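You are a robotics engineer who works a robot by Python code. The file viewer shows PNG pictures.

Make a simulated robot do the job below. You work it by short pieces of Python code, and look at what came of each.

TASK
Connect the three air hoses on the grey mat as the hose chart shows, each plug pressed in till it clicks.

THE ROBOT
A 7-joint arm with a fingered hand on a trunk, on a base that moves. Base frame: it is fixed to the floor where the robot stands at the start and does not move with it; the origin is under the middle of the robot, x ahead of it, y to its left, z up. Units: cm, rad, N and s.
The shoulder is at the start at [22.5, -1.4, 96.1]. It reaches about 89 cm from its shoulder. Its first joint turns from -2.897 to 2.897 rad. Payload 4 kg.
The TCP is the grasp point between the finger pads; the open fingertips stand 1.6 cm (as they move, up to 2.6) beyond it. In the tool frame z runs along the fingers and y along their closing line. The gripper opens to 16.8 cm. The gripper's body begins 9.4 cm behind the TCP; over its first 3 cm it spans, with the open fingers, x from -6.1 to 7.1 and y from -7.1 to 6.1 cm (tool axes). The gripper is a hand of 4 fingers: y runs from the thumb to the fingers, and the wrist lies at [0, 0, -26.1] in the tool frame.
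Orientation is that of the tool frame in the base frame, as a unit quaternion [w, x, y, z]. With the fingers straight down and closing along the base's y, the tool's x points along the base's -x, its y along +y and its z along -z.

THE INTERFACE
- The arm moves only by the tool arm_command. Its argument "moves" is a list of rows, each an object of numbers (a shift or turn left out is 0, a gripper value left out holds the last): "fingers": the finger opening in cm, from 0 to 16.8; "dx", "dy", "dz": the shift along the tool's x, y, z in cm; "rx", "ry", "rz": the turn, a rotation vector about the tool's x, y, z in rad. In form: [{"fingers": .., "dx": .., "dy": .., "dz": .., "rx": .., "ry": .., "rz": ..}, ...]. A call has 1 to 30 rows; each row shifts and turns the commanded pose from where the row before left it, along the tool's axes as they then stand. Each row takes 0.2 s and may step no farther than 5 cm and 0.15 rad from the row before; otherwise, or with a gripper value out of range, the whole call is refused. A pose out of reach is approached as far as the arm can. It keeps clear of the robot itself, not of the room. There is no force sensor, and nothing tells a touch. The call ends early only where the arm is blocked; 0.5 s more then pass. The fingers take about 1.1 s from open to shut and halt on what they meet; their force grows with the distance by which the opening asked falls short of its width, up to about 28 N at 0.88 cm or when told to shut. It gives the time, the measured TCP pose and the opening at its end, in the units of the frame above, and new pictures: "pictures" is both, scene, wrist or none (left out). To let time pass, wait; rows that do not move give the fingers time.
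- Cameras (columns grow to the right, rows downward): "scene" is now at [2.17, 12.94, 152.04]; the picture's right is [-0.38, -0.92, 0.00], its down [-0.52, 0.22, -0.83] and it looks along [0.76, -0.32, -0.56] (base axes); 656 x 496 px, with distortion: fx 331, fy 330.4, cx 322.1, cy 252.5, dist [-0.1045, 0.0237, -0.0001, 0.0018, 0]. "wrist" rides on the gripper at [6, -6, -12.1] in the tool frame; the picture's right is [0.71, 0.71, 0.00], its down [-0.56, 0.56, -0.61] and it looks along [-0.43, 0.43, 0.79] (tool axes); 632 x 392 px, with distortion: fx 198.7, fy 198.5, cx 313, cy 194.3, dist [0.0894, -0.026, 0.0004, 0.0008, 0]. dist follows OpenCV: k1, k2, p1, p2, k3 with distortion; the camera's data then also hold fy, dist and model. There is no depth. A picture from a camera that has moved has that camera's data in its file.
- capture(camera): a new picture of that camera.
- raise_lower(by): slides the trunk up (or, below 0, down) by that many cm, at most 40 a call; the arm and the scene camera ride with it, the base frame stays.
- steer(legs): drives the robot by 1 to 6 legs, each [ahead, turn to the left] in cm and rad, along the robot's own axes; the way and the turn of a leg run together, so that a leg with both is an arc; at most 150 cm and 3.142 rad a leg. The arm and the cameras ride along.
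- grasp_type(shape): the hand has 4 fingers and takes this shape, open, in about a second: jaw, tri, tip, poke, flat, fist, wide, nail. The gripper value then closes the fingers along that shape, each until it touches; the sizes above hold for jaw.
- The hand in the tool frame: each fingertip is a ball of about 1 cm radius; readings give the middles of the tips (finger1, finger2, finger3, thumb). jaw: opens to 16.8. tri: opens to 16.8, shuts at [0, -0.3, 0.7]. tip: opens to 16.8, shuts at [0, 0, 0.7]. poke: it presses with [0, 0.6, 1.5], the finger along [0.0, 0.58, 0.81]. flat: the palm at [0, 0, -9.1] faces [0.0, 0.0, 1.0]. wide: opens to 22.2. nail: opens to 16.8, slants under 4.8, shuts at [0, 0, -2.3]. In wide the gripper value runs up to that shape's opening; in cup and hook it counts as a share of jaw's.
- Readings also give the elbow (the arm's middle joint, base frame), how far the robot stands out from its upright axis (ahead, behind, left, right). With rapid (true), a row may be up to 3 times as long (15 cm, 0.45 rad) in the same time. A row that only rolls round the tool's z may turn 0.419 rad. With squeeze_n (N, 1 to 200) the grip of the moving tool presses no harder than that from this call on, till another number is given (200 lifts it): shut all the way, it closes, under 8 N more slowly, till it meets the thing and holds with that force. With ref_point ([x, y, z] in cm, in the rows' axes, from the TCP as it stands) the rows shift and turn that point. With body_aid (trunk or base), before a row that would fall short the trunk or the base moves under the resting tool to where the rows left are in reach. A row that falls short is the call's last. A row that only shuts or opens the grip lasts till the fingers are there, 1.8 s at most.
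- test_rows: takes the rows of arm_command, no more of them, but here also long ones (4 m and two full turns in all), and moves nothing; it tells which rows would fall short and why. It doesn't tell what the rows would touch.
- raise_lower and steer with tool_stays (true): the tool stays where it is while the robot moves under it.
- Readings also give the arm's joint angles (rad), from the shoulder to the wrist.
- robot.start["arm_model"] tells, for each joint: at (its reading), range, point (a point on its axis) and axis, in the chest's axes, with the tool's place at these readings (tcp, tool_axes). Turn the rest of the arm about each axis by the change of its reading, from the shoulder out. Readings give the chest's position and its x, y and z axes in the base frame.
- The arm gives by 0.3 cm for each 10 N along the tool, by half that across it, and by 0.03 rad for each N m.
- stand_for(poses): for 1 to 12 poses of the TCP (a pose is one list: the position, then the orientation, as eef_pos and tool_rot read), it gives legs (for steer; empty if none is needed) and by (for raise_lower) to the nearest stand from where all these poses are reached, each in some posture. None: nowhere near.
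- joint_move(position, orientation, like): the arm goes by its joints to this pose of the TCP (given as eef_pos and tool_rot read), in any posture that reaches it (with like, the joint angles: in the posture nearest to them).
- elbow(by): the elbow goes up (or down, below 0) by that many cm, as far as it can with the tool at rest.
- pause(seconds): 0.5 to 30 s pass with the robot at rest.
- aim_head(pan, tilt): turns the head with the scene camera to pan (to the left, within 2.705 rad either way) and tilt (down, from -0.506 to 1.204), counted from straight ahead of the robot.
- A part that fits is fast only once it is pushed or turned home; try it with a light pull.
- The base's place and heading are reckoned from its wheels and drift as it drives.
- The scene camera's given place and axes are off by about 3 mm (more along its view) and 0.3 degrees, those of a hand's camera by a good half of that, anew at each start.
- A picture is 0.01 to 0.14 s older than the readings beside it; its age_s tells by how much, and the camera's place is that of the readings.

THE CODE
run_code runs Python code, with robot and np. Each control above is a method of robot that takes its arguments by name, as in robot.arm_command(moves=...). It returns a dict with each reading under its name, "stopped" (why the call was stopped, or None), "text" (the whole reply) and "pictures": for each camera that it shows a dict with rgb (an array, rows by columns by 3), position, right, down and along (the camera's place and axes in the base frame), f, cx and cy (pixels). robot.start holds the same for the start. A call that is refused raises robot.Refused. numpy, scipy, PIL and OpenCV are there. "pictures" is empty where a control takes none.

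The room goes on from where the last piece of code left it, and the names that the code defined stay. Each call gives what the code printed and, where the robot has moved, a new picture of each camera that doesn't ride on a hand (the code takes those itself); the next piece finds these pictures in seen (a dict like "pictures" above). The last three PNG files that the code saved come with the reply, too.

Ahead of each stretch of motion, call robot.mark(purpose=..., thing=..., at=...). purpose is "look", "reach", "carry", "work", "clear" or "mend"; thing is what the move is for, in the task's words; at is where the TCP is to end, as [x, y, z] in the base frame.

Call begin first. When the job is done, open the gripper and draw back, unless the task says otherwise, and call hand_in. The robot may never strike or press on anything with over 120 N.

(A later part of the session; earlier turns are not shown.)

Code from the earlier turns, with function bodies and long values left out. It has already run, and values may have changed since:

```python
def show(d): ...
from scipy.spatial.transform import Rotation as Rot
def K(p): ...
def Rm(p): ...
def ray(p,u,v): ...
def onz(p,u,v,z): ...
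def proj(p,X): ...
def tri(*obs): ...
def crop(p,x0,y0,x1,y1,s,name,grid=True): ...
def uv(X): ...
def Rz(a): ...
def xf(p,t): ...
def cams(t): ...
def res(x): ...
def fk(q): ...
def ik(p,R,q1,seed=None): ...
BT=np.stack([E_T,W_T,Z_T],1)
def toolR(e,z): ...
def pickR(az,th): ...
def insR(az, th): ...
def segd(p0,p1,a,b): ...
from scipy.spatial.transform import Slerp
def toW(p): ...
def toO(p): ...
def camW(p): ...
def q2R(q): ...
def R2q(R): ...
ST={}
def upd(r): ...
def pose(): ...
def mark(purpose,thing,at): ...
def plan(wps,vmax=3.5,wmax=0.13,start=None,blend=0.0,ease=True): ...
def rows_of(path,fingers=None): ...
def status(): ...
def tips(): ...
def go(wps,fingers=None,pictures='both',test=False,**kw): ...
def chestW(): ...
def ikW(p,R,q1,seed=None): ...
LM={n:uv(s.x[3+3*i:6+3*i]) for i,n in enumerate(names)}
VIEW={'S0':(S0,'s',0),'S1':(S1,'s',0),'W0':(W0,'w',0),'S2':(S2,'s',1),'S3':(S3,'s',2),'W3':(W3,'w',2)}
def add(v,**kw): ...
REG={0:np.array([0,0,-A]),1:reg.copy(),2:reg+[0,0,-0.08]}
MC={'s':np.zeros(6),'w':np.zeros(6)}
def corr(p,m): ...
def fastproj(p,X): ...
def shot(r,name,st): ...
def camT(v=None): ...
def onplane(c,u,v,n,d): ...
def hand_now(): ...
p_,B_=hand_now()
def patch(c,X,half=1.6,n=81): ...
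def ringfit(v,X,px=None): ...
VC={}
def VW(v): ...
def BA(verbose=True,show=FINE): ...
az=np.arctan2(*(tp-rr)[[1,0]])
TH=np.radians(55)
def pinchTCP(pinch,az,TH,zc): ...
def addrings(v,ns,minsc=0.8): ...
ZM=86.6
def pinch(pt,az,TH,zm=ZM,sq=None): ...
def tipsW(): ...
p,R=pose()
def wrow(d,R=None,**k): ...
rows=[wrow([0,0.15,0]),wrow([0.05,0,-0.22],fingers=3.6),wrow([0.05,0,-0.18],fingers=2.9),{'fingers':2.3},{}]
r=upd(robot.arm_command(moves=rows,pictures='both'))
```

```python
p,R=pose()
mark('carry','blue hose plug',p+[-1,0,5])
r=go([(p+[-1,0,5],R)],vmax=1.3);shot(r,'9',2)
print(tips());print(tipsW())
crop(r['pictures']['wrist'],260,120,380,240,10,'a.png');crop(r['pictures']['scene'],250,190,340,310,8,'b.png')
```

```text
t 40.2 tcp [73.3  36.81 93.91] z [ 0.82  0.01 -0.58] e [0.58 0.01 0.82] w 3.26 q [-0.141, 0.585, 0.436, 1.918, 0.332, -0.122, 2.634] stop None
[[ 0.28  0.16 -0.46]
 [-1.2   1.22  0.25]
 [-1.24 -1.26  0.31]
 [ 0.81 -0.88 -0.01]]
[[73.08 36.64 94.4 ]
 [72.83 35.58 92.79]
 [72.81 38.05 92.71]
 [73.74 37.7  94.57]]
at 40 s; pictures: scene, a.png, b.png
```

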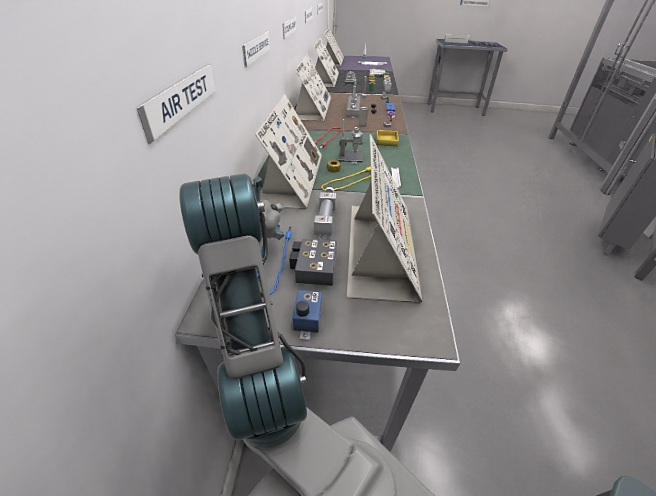

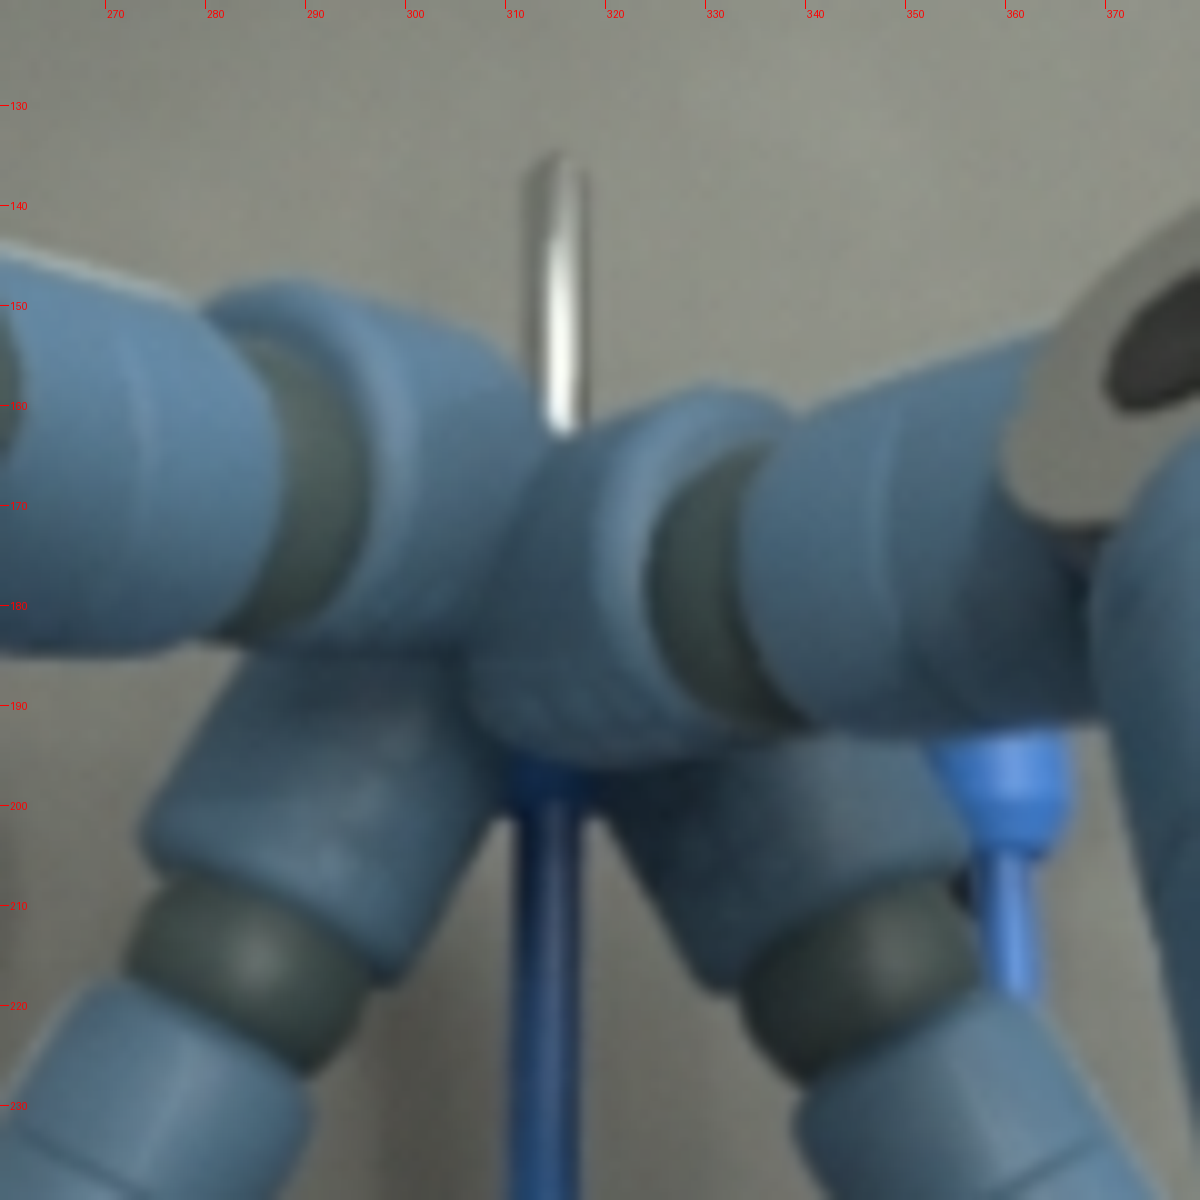

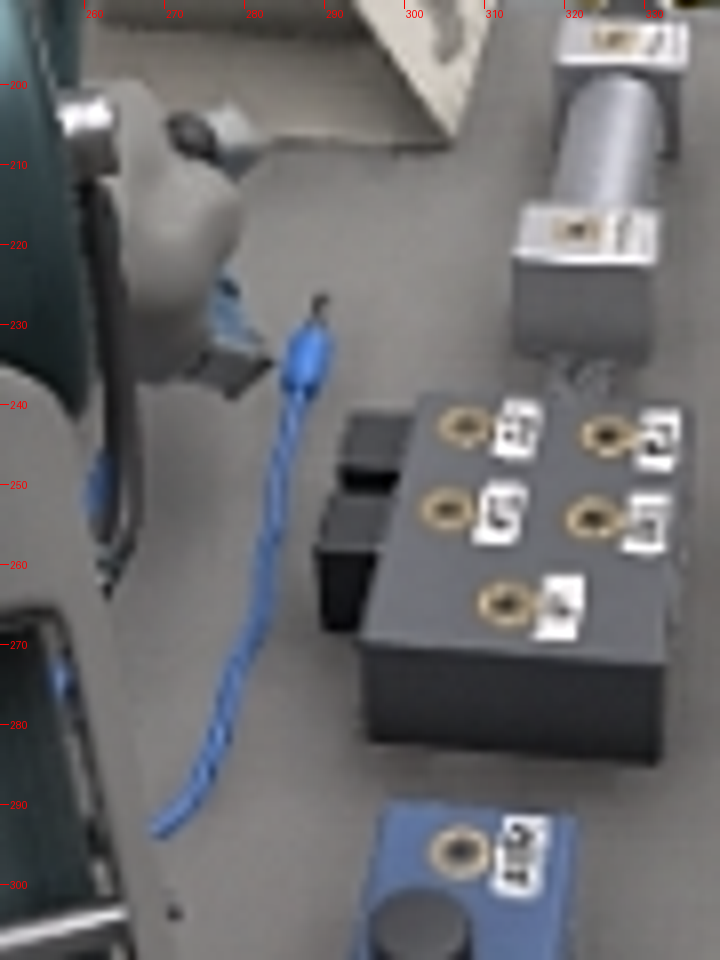

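```python
def camT():
    c=dict(VIEW['W4'][0]);c['position']=BT.T@np.array([6,-6,-12.1])
    p=VIEW['W4'][0];P0,B0=p_,B_
    c['position']=B0.T@(p['position']-P0)
    for k in('right','down','along'):c[k]=B0.T@p[k]
    return corr(c,MC['w'])
CT=camT();print(CT['position'],CT['along'])
# plug's rear end and tip on the mat before the lift, for its length
print('len',np.linalg.norm(onz(VW('W7'),312.7,139,87.35)-onz(VW('W7'),312.3,201.5,87.7)))
for th_ in(50,55,60):
  for h in(0,0.3,0.6):
    t=np.radians(th_);dn=np.array([np.sin(t),0,-np.cos(t)]);ax=np.array([np.cos(t),0,np.sin(t)]);pin=np.array([-1.22,0,0.28])-h*dn
    T=onplane(CT,315.3,135,dn,pin@dn);Rr=onplane(CT,314.5,201.3,dn,pin@dn+0.35)
    print(th_,h,'tip',T,'ax',(T-pin)@ax,(Rr-pin)@ax,'len',(T-Rr)@ax)
def clear(path,q1=None):
    q=np.array(ST['joint angles']);o,Rb=chestW();out=[]
    for p,R in path:
        qq=ikW(p,R,q[0] if q1 is None else q1,q)
        if qq is None: print('no ik',p);continue
        q=qq;pts=fk(q)[2]@Rb.T+o
        print(p,'q',q,'J5',pts[4],'J6',pts[5],'rear',-(R@BT@AXH))
AXH=np.array([np.cos(TH),0,np.sin(TH)])
Ri=insR(np.radians(-85),TH)
Rp=pose()[1];sl=Slerp([0,1],Rot.from_matrix([Rp,Ri]))
wp=[([63,33,107],sl(0.35).as_matrix()),([51,25,109],sl(0.85).as_matrix()),([47.5,22.9,101],Ri)]
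clear(plan(wp,blend=3)[::2]);go(wp,blend=3,test=True)
```

```text
[  8.33  -0.11 -12.35] [-0.62 -0.    0.79]
len 6.065161348900808
50 0 tip [1.9  0.05 4.  ] ax 4.855421874689195 -0.8785840292897412 len 5.734005903978936
50 0.3 tip [1.78 0.05 4.32] ax 5.018657610826412 -0.8256098977228563 len 5.844267508549268
50 0.6 tip [1.65 0.06 4.64] ax 5.181893346963626 -0.7726357661559716 len 5.954529113119598
55 0 tip [1.72 0.06 4.47] ax 5.117587747782399 -0.9266405031418303 len 6.04422825092423
55 0.3 tip [1.58 0.06 4.81] ax 5.316541109470198 -0.8461767044644591 len 6.162717813934657
55 0.6 tip [1.45 0.06 5.14] ax 5.5154944711579965 -0.7657129057870881 len 6.281207376945084
60 0 tip [1.51 0.06 5.  ] ax 5.45355429812073 -0.9835214554444623 len 6.4370757535651935
60 0.3 tip [1.37 0.06 5.36] ax 5.692625288176822 -0.8742468675051028 len 6.566872155681923
60 0.6 tip [1.23 0.07 5.72] ax 5.931696278232908 -0.7649722795657447 len 6.696668557798653
[73.3  36.81 93.91] q [-0.14  0.59  0.43  1.92  0.33 -0.12  2.63] J5 [ 46.42  36.77 113.94] J6 [ 51.98  36.57 108.94] rear [-1.   -0.02  0.  ]
[70.98 35.95 96.86] q [-0.14  0.62  0.29  1.93  0.26  0.08  2.43] J5 [ 45.11  34.95 118.2 ] J6 [ 51.17  35.28 113.81] rear [-0.99 -0.11  0.1 ]
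[ 67.43  34.61 101.27] q [-0.14  0.66  0.13  1.87  0.22  0.44  2.15] J5 [ 43.5   33.25 123.98] J6 [ 50.3   33.95 120.93] rear [-0.94 -0.23  0.26]
[ 64.05  33.12 104.66] q [-0.14  0.67  0.07  1.75  0.26  0.76  1.88] J5 [ 42.63  32.77 128.31] J6 [ 49.89  33.28 126.56] rear [-0.85 -0.31  0.43]
[ 60.86  31.44 106.87] q [-0.14  0.63  0.07  1.61  0.43  1.03  1.53] J5 [ 42.32  33.66 131.17] J6 [ 49.75  33.19 130.4 ] rear [-0.72 -0.35  0.59]
[ 57.87  29.58 107.86] q [-0.14  0.55  0.14  1.47  0.85  1.19  1.  ] J5 [ 42.78  36.42 132.46] J6 [ 49.7   33.57 132.3 ] rear [-0.58 -0.35  0.74]
no ik [ 54.96  27.64 108.23]
no ik [ 52.1   25.78 107.09]
no ik [ 49.26  23.96 105.02]
[ 47.5  22.9 101. ] q [-0.14  0.32  0.24  1.78  1.44  1.07  0.06] J5 [ 40.82  43.   122.8 ] J6 [ 46.19  37.81 122.36] rear [0. 0. 1.]
18 would fall short: row 13, 14, 15 (row 13: joint 5 at its end (1 is at the shoulder); short by 1.4 cm and 0.105 rad; another posture of the arm reaches the last pose; with body_aid the robot looks for a place from which the rows are in reach)
fingertips at the last pose, as now bent (base frame): [[53.1, -1.5, 101.1], [53.4, -3.4, 101.3], [51.1, -2.5, 101.3], [52.2, -0.8, 100.5]]
at 42 s; pictures: scene
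```

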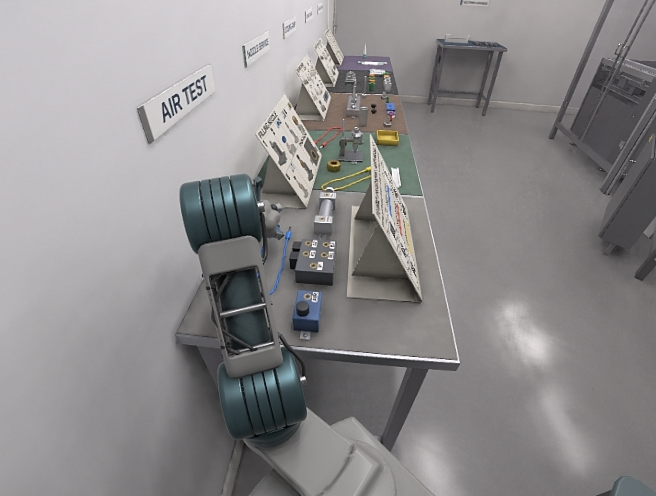

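```python
TIP=np.array([1.70,0.06,4.47])
def tcpfor(tipW,R): return np.array(tipW)-R@BT@TIP
for azd in(-70,-78,-85):
    Ri=insR(np.radians(azd),TH)
    for dz in(5,-3):
        for q1 in(-0.14,-0.5):
            print(azd,dz,q1,ikW(tcpfor(LM['AIR']+[0,0,dz],Ri),Ri,q1,[q1,0.3,0.24,1.8,1.3,1.0,0.1]))
Ri=insR(np.radians(-76),TH);sl=Slerp([0,1],Rot.from_matrix([Rp,Ri]))
pe=tcpfor(LM['AIR']+[0,0,4],Ri)
wp=[([64,33,103],sl(0.35).as_matrix()),([53,26,104],sl(0.8).as_matrix()),(pe,Ri)]
clear(plan(wp,blend=3)[::2]);go(wp,blend=3,test=True)
```

```text
-70 5 -0.14 [-0.14  0.26  0.03  2.03  1.23  0.97  0.09]
-70 5 -0.5 [-0.5   0.8   0.17  1.85  1.16  0.91 -0.03]
-70 -3 -0.14 [-0.14  0.3   0.1   2.25  0.89  0.81  0.47]
-70 -3 -0.5 [-0.5   0.83  0.24  2.06  0.88  0.75  0.31]
-78 5 -0.14 [-0.14  0.28  0.13  1.91  1.32  1.03  0.1 ]
-78 5 -0.5 [-0.5   0.81  0.28  1.7   1.3   0.97 -0.05]
-78 -3 -0.14 [-0.14  0.32  0.18  2.14  0.94  0.88  0.52]
-78 -3 -0.5 [-0.5   0.84  0.32  1.94  0.95  0.84  0.35]
-85 5 -0.14 [-0.14  0.31  0.23  1.8   1.43  1.07  0.08]
-85 5 -0.5 [-0.5   0.82  0.4   1.54  1.45  1.02 -0.11]
-85 -3 -0.14 [-0.14  0.35  0.26  2.05  0.98  0.95  0.56]
-85 -3 -0.5 [-0.5   0.85  0.4   1.83  1.02  0.91  0.37]
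[73.3  36.81 93.91] q [-0.14  0.59  0.43  1.92  0.33 -0.12  2.63] J5 [ 46.42  36.77 113.94] J6 [ 51.98  36.57 108.94] rear [-1.   -0.02  0.  ]
[71.33 36.   95.83] q [-0.14  0.63  0.32  1.94  0.26  0.03  2.44] J5 [ 45.43  35.04 117.15] J6 [ 51.33  35.3  112.54] rear [-0.99 -0.11  0.09]
[68.32 34.76 98.75] q [-0.14  0.67  0.18  1.91  0.2   0.31  2.16] J5 [ 44.15  33.29 121.59] J6 [ 50.63  33.94 117.89] rear [-0.94 -0.24  0.23]
[ 65.36  33.4  101.08] q [-0.14  0.68  0.11  1.85  0.21  0.58  1.9 ] J5 [ 43.29  32.55 125.08] J6 [ 50.22  33.2  122.31] rear [-0.86 -0.33  0.39]
[ 62.46  31.89 102.62] q [-0.14  0.67  0.08  1.78  0.29  0.8   1.63] J5 [ 42.75  32.76 127.48] J6 [ 49.96  33.01 125.47] rear [-0.75 -0.38  0.54]
[ 59.64  30.22 103.4 ] q [-0.14  0.62  0.08  1.72  0.46  0.97  1.31] J5 [ 42.36  33.94 128.78] J6 [ 49.67  33.28 127.3 ] rear [-0.61 -0.39  0.69]
[ 56.85  28.46 103.6 ] q [-0.14  0.55  0.1   1.68  0.73  1.07  0.92] J5 [ 42.06  36.02 129.05] J6 [ 49.16  33.95 127.91] rear [-0.46 -0.36  0.81]
[ 53.94  26.7  103.24] q [-0.14  0.46  0.13  1.68  1.01  1.1   0.54] J5 [ 41.56  38.43 128.21] J6 [ 48.13  34.96 127.28] rear [-0.3  -0.28  0.91]
[ 50.91  24.95 102.33] q [-0.14  0.38  0.13  1.76  1.2   1.07  0.27] J5 [ 40.33  40.34 126.33] J6 [ 46.47  36.14 125.47] rear [-0.15 -0.17  0.97]
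[ 47.88  23.36 100.38] q [-0.14  0.3   0.11  1.93  1.24  1.01  0.18] J5 [ 37.94  41.26 123.27] J6 [ 44.16  37.24 122.15] rear [-0.03 -0.03  1.  ]
19 every row is in reach
fingertips at the last pose, as now bent (base frame): [[52.7, -1.2, 100.0], [53.4, -3.0, 100.2], [50.9, -2.5, 100.2], [51.8, -0.6, 99.3]]
at 44 s; pictures: scene
```

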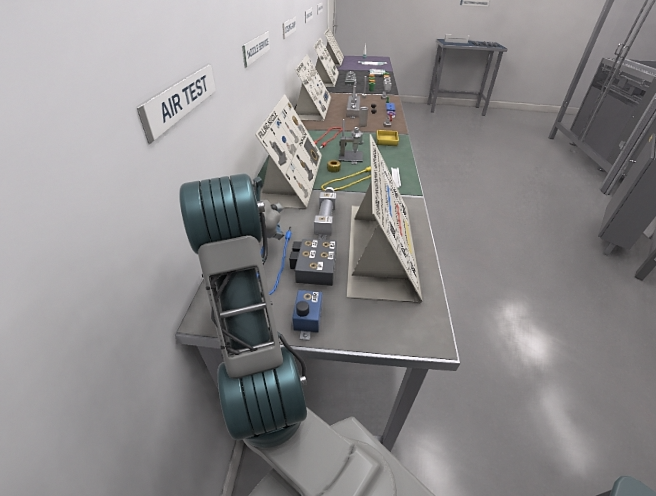

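```python
mark('carry','blue hose plug to AIR',pe)
r=go(wp,blend=3);shot(r,'10',2)
print(tips())
crop(r['pictures']['wrist'],0,0,632,392,2,'c.png');crop(r['pictures']['wrist'],260,70,380,210,8,'a.png');crop(r['pictures']['scene'],250,220,350,330,10,'b.png')
```

```text
t 48.5 tcp [47.06 22.95 99.8 ] z [ 0.14 -0.55 -0.82] e [-0.19  0.8  -0.57] w 2.65 q [-0.164, 0.323, 0.101, 1.986, 1.21, 0.991, 0.18] stop None
[[ 0.45  0.45 -0.29]
 [-1.34  1.37  0.55]
 [-0.83 -0.78  0.19]
 [ 1.02 -1.06  0.25]]
at 48 s; pictures: scene, c.png, a.png, b.png
```

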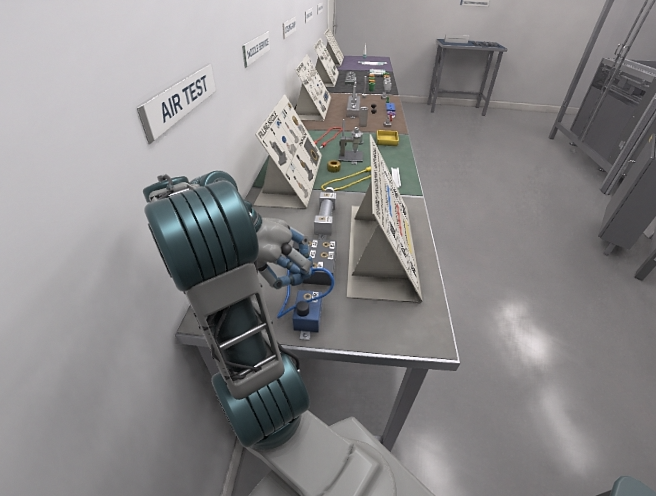

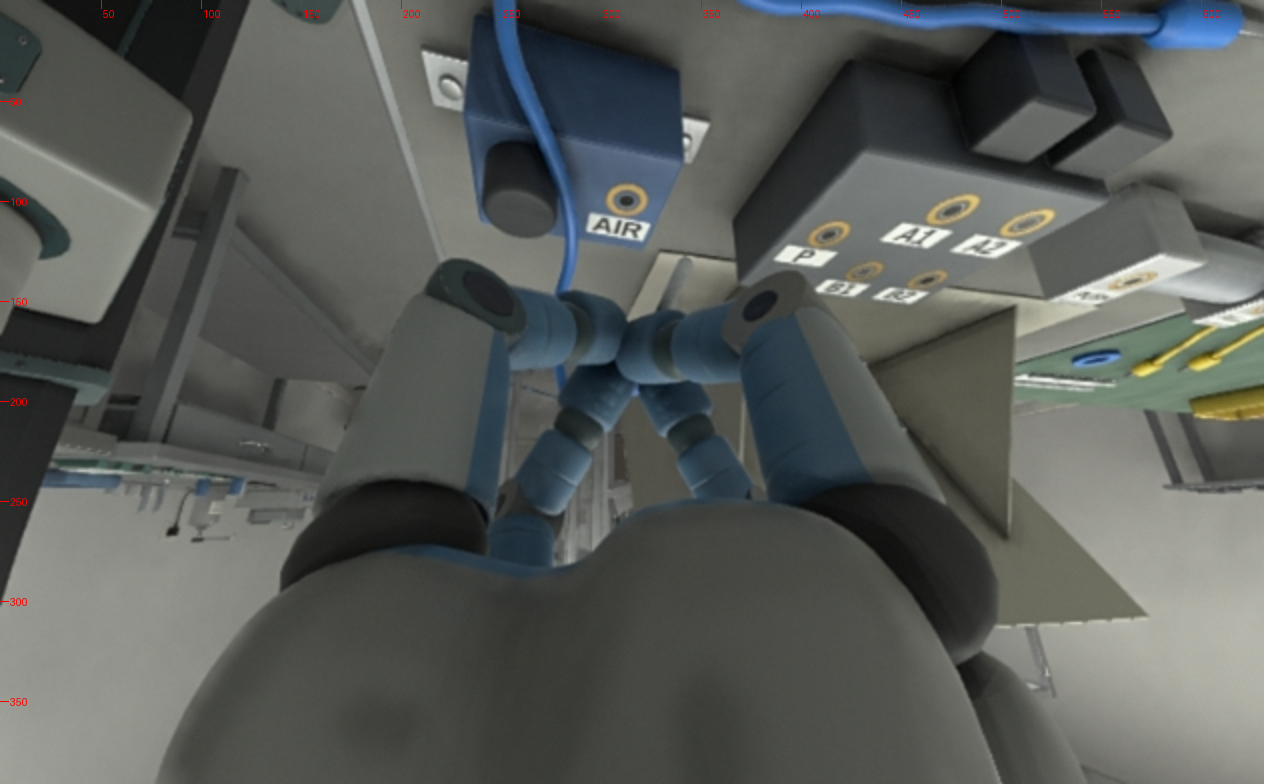

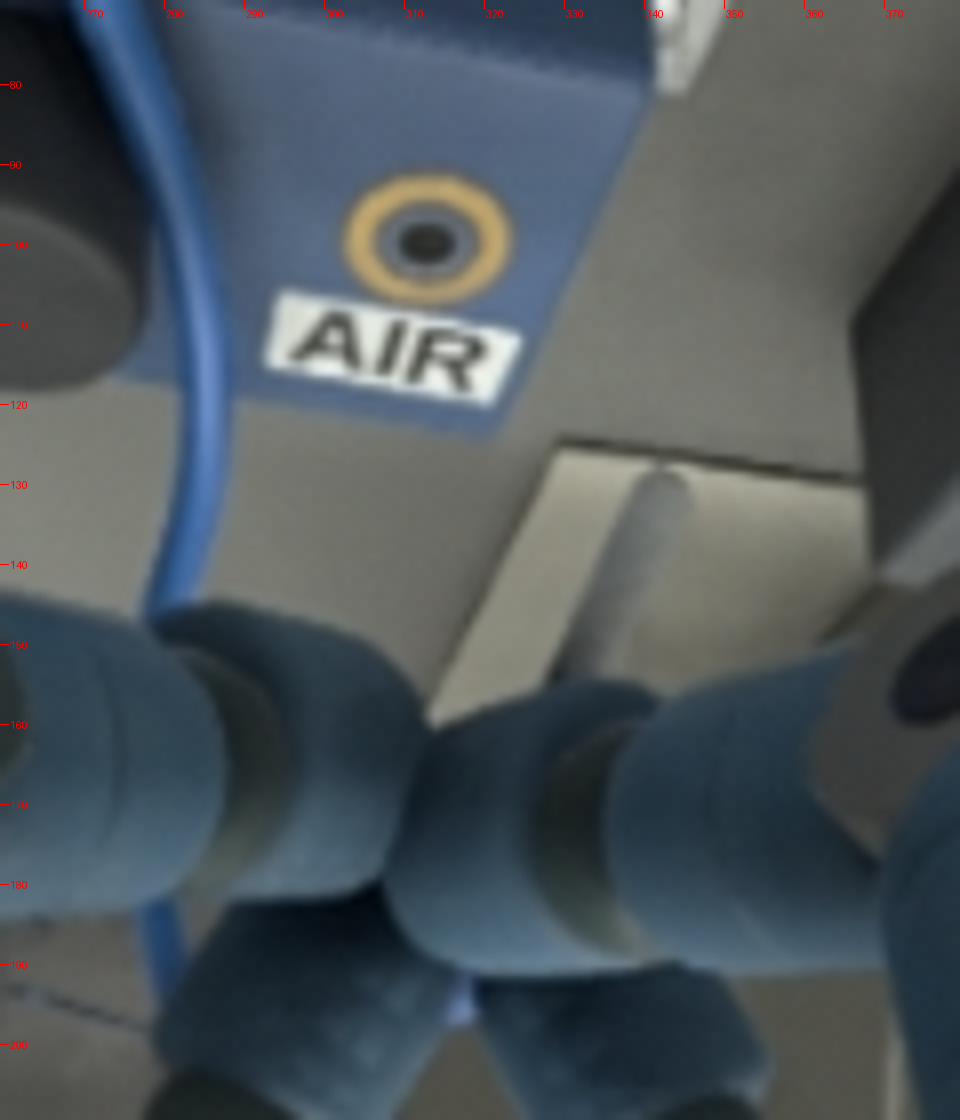

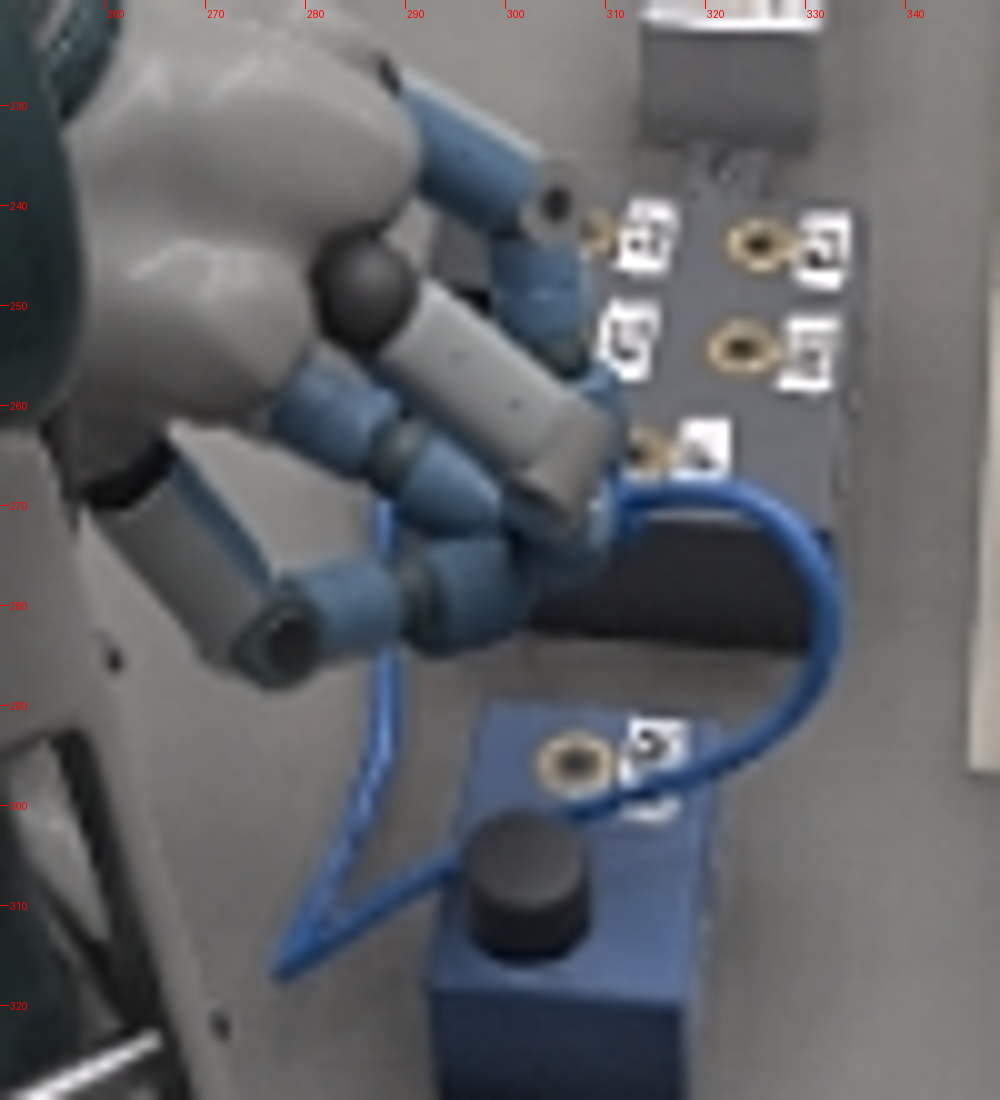

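```python
w2=robot.capture(camera='wrist')['pictures']['wrist'];s2=robot.capture(camera='scene')['pictures']['scene']
addrings('W10',['AIR','P','A1','A2','B1','B2','PUSH'])
addrings('S10',['AIR','B1','B2','PUSH','PULL'],0.5)
def enh(c,x0,y0,x1,y1,s,name,g=0.6):
    q=dict(c);q['rgb']=(255*(c['rgb']/255.)**g).astype('uint8');return crop(q,x0,y0,x1,y1,s,name)
enh(w2,280,110,370,220,11,'a.png');crop(s2,280,250,340,310,16,'b.png')
BA();reg=REG[2]
```

```text
AIR [312.83  99.91] [-1.58  1.95] 0.91
P [413.74 117.01] [-2.29  1.58] 0.92
A1 [475.56 104.75] [-2.53  1.19] 0.92
A2 [512.75 111.33] [-3.27  1.06] 0.88
B1 [431.57 135.51] [-1.99  0.74] 0.84
B2 [463.02 139.58] [-2.34  0.57] 0.79
PUSH [565.48 140.22] [-3.72  0.47] 0.71
AIR [307.09 295.81] [-0.    0.01] 0.5
B1 [323.83 254.42] [0.13 0.11] 0.58
B2 [325.62 243.98] [0.26 0.09] 0.54
PUSH [321.76 218.28] [0.16 0.03] 0.34
PULL [326.38 194.37] [0.22 0.14] 0.23
{'S0': 0.37, 'W0': 0.34, 'S2': 0.2, 'S3': 0.08, 'W3': 0.22, 'W4': 0.23, 'W5': 0.2, 'W7': 0.02, 'W10': 0.04, 'S10': 0.04, 'hand': 0.16}
mounts [-0.08  0.12 -0.04 -0.29 -0.11  0.03] [-0.12  0.25 -0.17 -0.13 -0.02 -0.06]
{0: array([-0.  , -0.  , 29.22]), 1: array([-0.13,  0.2 , 32.77]), 2: array([-0.12,  0.24, 27.46])}
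AIR [47.37 21.83 91.39]
P [58.01 21.84 91.43]
A1 [62.38 24.43 91.44]
A2 [66.75 24.43 91.46]
B1 [62.36 19.47 91.45]
B2 [66.75 19.46 91.46]
PUSH [78.8  21.86 91.49]
PULL [92.72 21.85 91.57]
at 49 s; pictures: a.png, b.png
```

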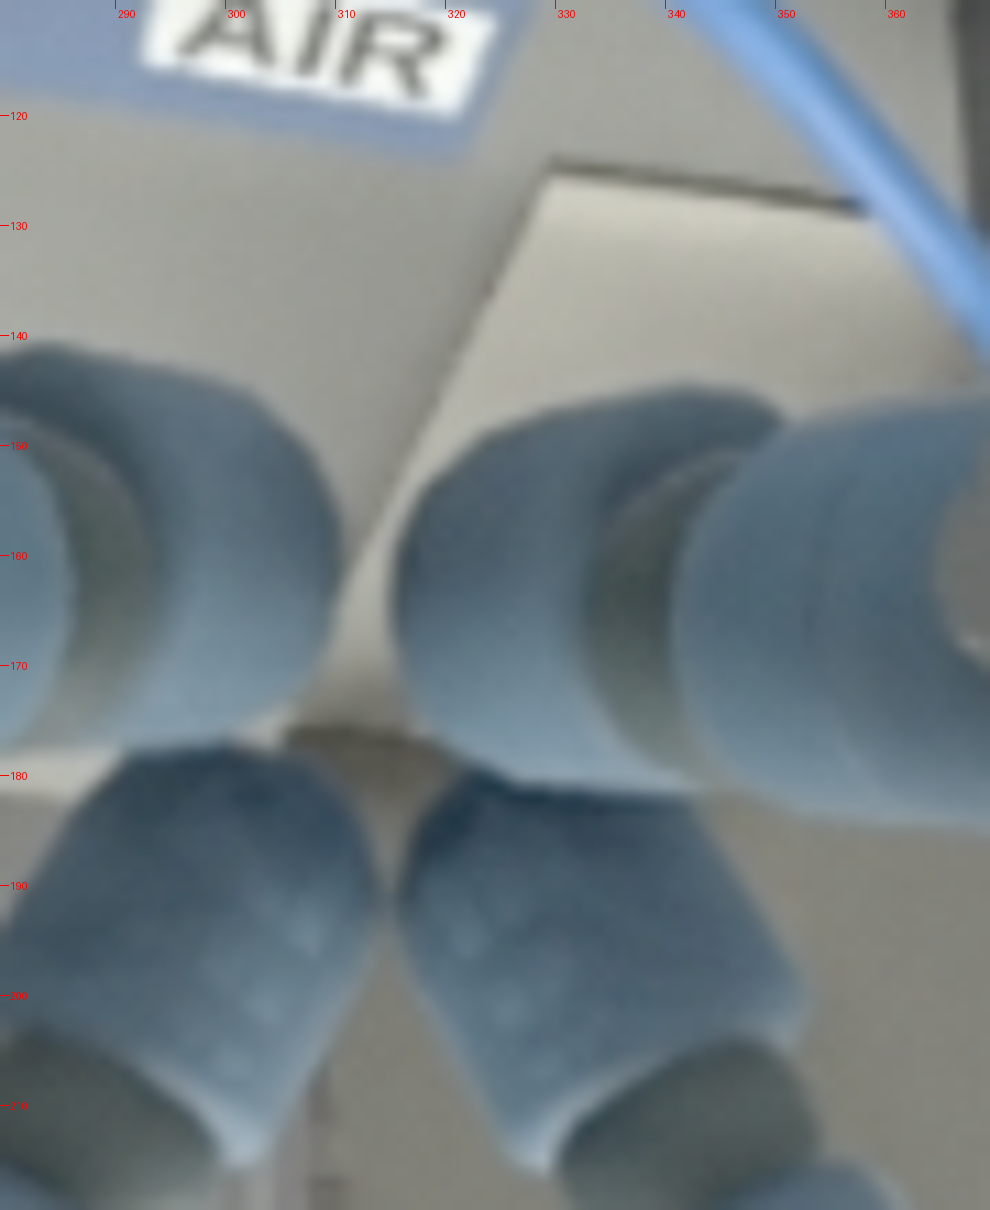

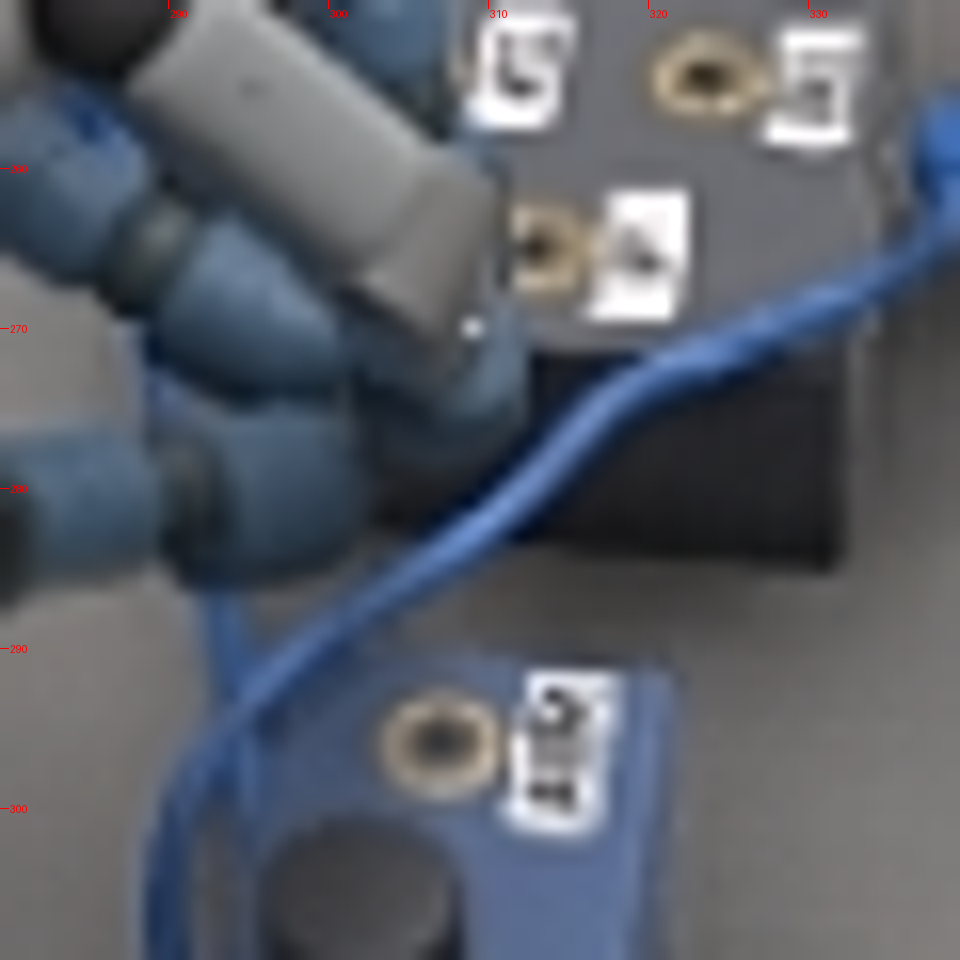

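```python
w2=robot.capture(camera='wrist')['pictures']['wrist'];s2=robot.capture(camera='scene')['pictures']['scene']
VIEW['W11']=(w2,'w',2);VIEW['S11']=(s2,'s',2)
crop(w2,0,0,632,392,2,'a.png');crop(s2,230,190,400,350,7,'b.png')
```

```text
at 49 s; pictures: a.png, b.png
```

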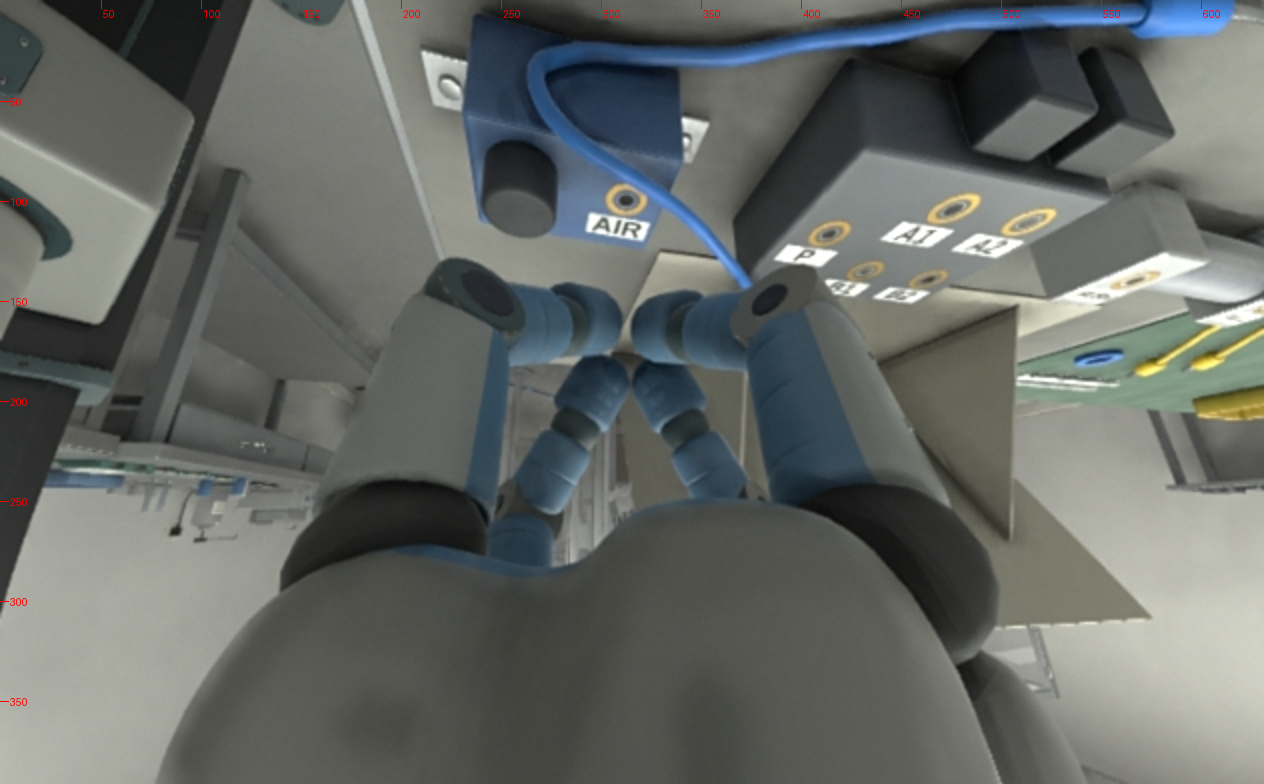

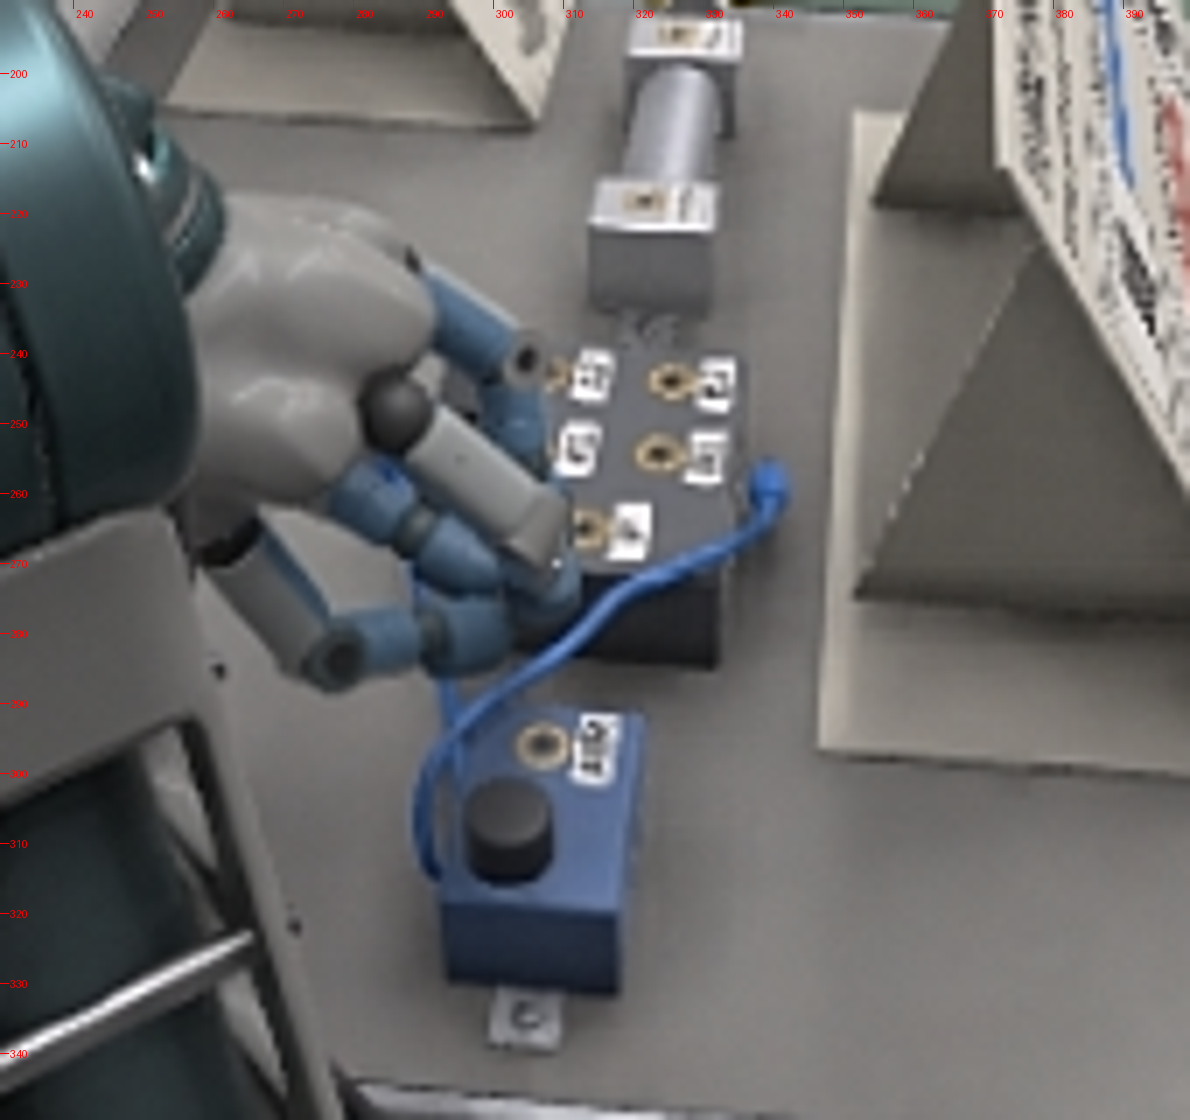

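```python
import time
VC['W11']=VC['W10'];VC['S11']=VC['S10']
def dens(pl,n=20):
    pl=np.array(pl,float);t=np.arange(len(pl));tt=np.linspace(0,len(pl)-1,n*(len(pl)-1)+1);return np.stack([np.interp(tt,t,pl[:,k]) for k in(0,1)],1)
def curve3(va,pa,vb,pb):
    a,b=VW(va),VW(vb);pb=dens(pb);out=[]
    for px in pa:
        res_=[tri((a,*px),(b,*q)) for q in pb[::2]];o,d=ray(a,*px)
        e=[np.linalg.norm(np.cross(X-o,d)) for X,_ in res_];i=int(np.argmin(e));out.append(res_[i][0]);print(px,res_[i][0],round(e[i],2),pb[::2][i])
    return np.array(out)
hs=[(339.3,262),(337,265.5),(330,269),(322,272.5),(317,275.5),(312,281),(305,286),(298,290),(293,295),(290,300),(289.3,307),(291,314.5)]
hw=[(374,141),(360,124),(345,108),(330,96),(310,85),(290,74),(275,60),(267,42),(272,30)]
C=curve3('W11',hw,'S11',hs)
for z in(88,89,90,91):print(z,onz(VW('S11'),339.3,258.5,z),onz(VW('S11'),330,269,z+2))
for z in(87.4,88):print(onz(VW('W11'),590,8,z),onz(VW('W11'),630,8,z))
crop(s2,310,240,360,290,20,'a.png')
```

```text
(374, 141) [55.52 18.2  92.17] 0.02 [326.   270.75]
(360, 124) [52.49 20.74 92.23] 0.01 [314.5  278.25]
(345, 108) [50.16 22.42 92.12] 0.01 [306.4 285. ]
(330, 96) [48.25 23.81 92.51] 0.01 [299.4 289.2]
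(310, 85) [46.35 24.76 92.82] 0.02 [294. 294.]
(290, 74) [44.79 25.29 92.79] 0.02 [290.6 299. ]
(275, 60) [43.71 25.39 91.98] 0.0 [289.51 304.9 ]
(267, 42) [43.1  25.21 90.35] 0.01 [290.32 311.5 ]
(272, 30) [43.39 25.23 89.14] 0.0 [290.83 313.75]
88 [64.95 15.38 88.  ] [58.43 17.43 90.  ]
89 [63.86 15.33 89.  ] [57.42 17.35 91.  ]
90 [62.78 15.29 90.  ] [56.4  17.27 92.  ]
91 [61.69 15.24 91.  ] [55.38 17.19 93.  ]
[66.2  30.95 87.4 ] [69.25 32.34 87.4 ]
[65.44 31.14 88.  ] [68.38 32.48 88.  ]
at 49 s; pictures: a.png
```

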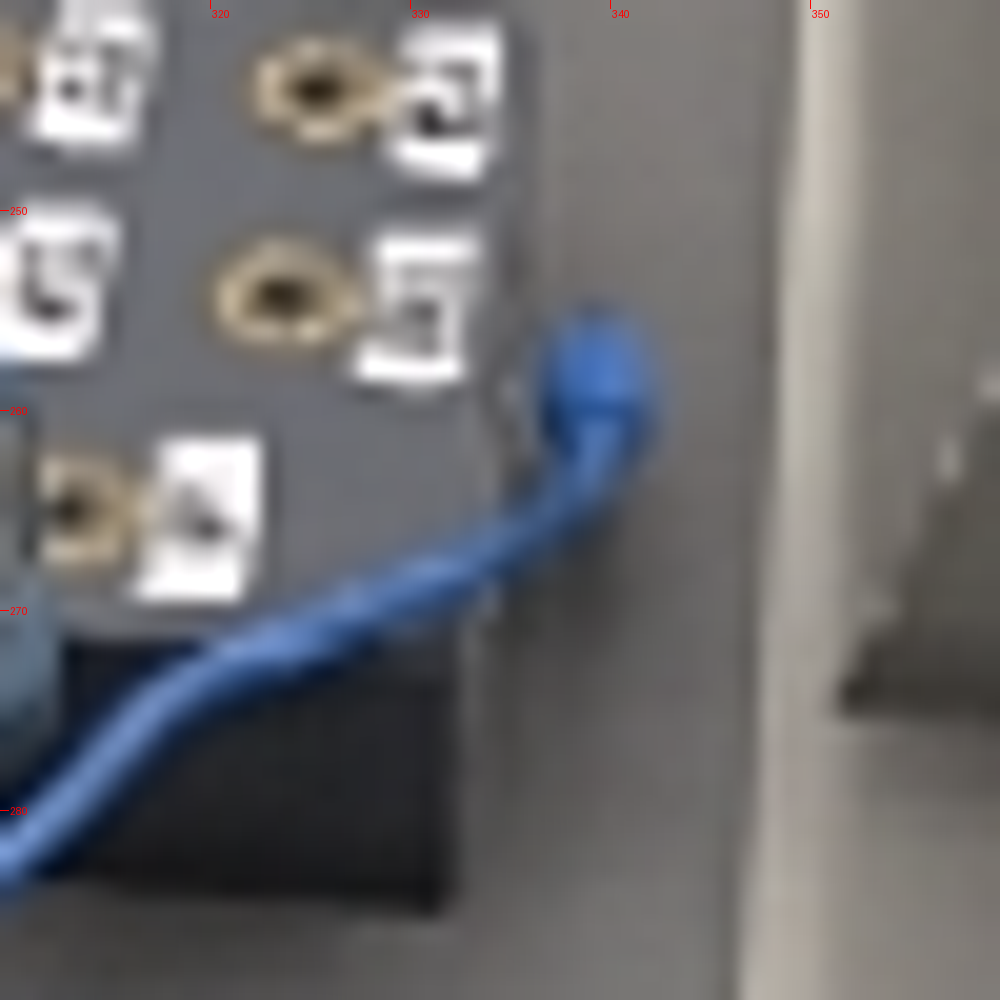

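```python
G=np.array([52.7,20.55,92.2]);azh=np.arctan2(18.2-22.42,55.52-50.16);print(np.degrees(azh))
Rg=pickR(azh+np.pi/2,0)
pg=G+[0,0,4.5]
wp=[([50,22,100],Slerp([0,1],Rot.from_matrix([pose()[1],Rg]))(0.65).as_matrix()),(pg,Rg)]
mark('mend','blue hose',pg)
r=go(wp,fingers=3.2,blend=2,vmax=2.5);shot(r,'12',2);print(tips())
crop(r['pictures']['wrist'],0,0,632,392,2,'a.png');crop(r['pictures']['scene'],250,200,370,330,8,'b.png')
```

```text
-38.213833629230614
t 51.6 tcp [52.78 20.63 96.7 ] z [-0.   -0.01 -1.  ] e [ 0.61  0.79 -0.01] w 3.26 q [0.04, 0.857, 0.068, 1.885, 0.016, 1.192, 1.396] stop None
[[ 1.76  1.73  0.73]
 [-1.81  1.74  0.64]
 [-1.82 -1.75  0.65]
 [ 1.69 -1.7   0.64]]
at 52 s; pictures: scene, a.png, b.png
```

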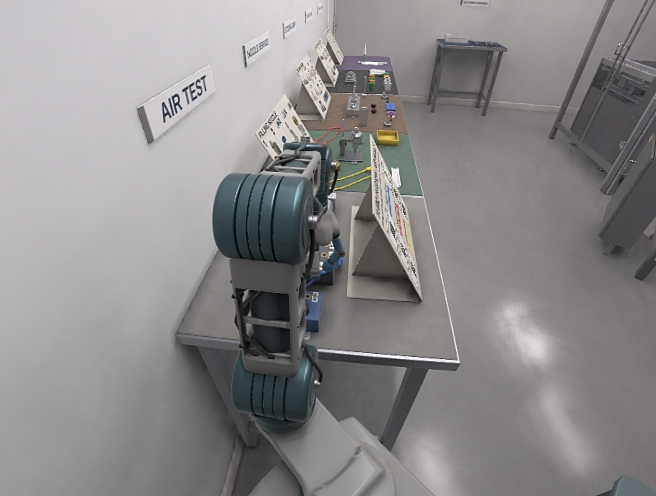

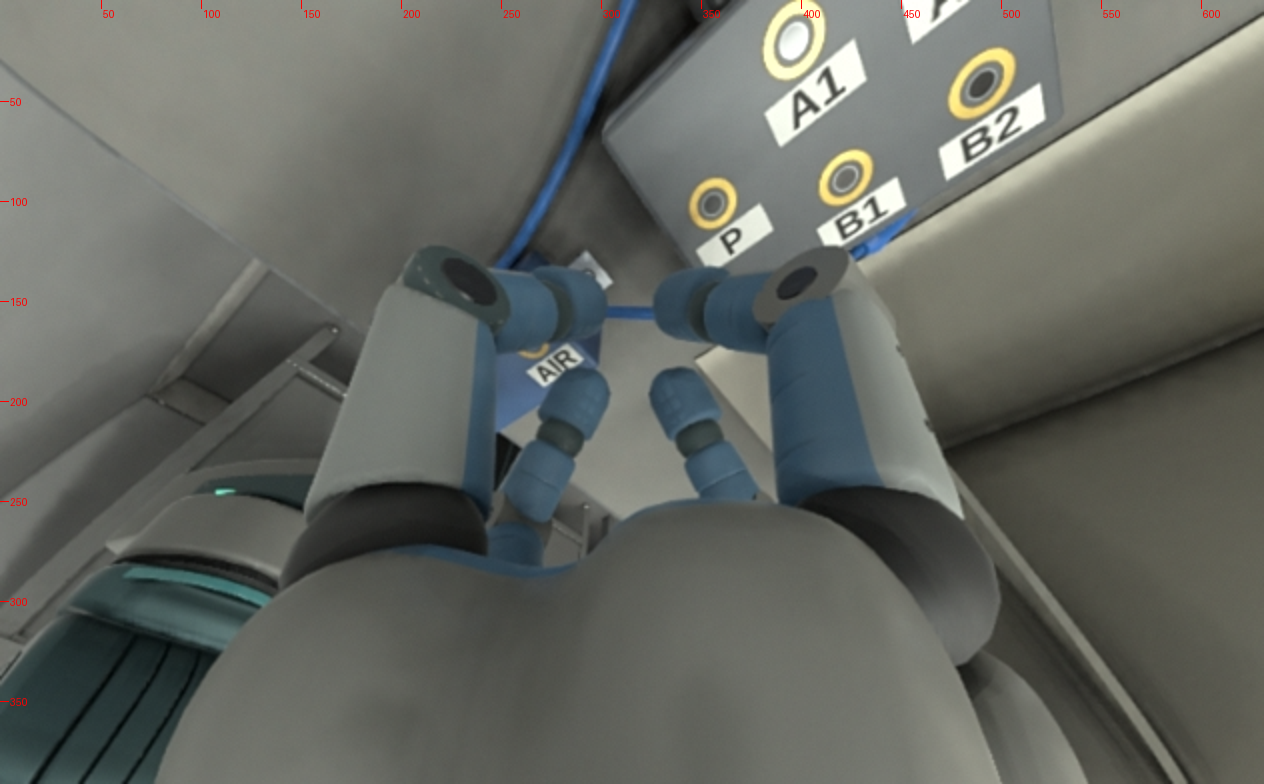

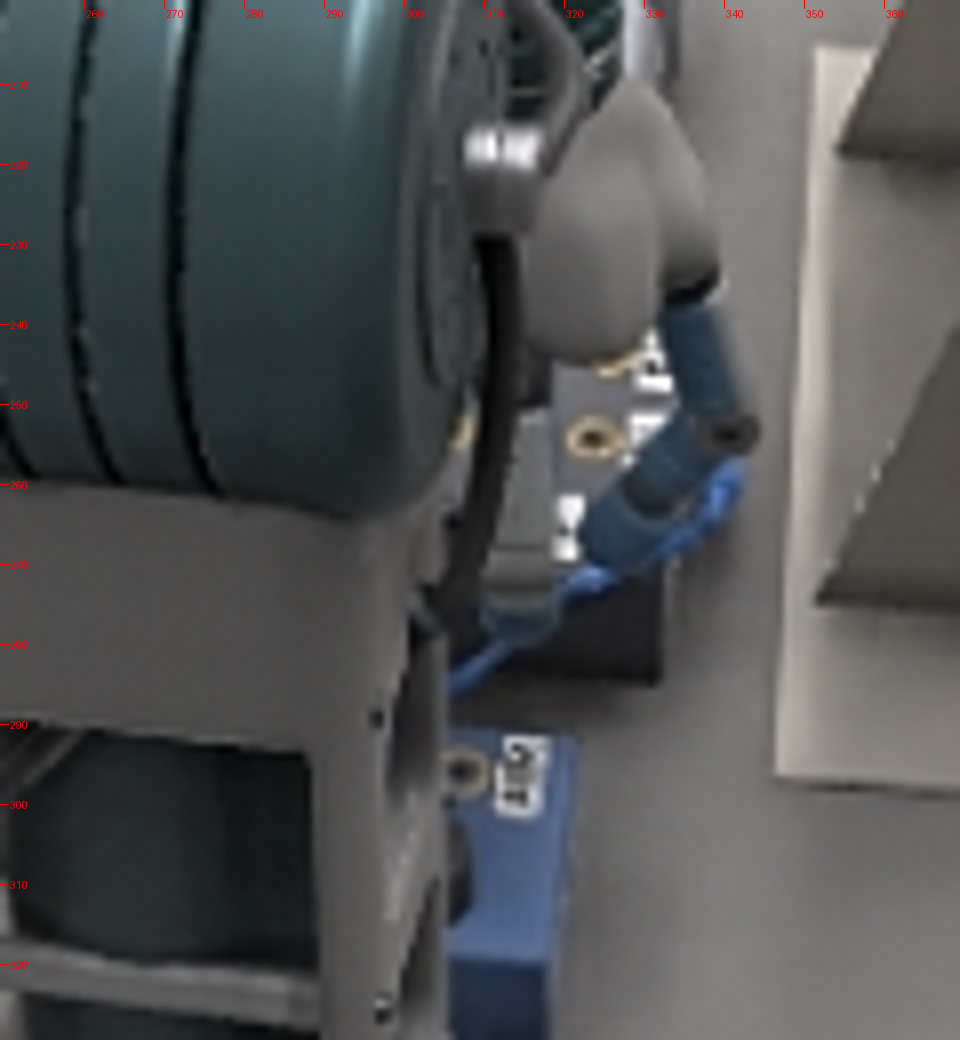

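```python
X,e=tri((VW('W12'),314,156),(VW('W11'),361,125));print(X,e,onz(VW('W12'),314,156,92.2))
p,R=pose();pg=np.array([*onz(VW('W12'),314,156,92.2)[:2],92.65])
mark('mend','blue hose',pg)
rows=rows_of(plan([(pg,Rg)],vmax=2.0))+[{'fingers':0}]
r=upd(robot.arm_command(moves=rows,squeeze_n=8,pictures='both'));status();shot(r,'13',2);print(tips())
enh(r['pictures']['wrist'],240,110,400,250,7,'a.png',0.8)
```

```text
[52.66 20.4  92.18] [0.13, 0.13] [52.58 20.29 92.2 ]
t 54.0 tcp [52.53 20.35 92.52] z [ 0.    0.01 -1.  ] e [0.61 0.79 0.01] w 0.26 q [0.033, 0.89, 0.106, 1.988, -0.01, 1.042, 1.393] stop None
[[ 1.09  0.99  0.79]
 [-0.98  1.06  0.8 ]
 [-1.09 -1.05  0.9 ]
 [ 1.12 -1.1   0.9 ]]
at 54 s; pictures: scene, a.png
```

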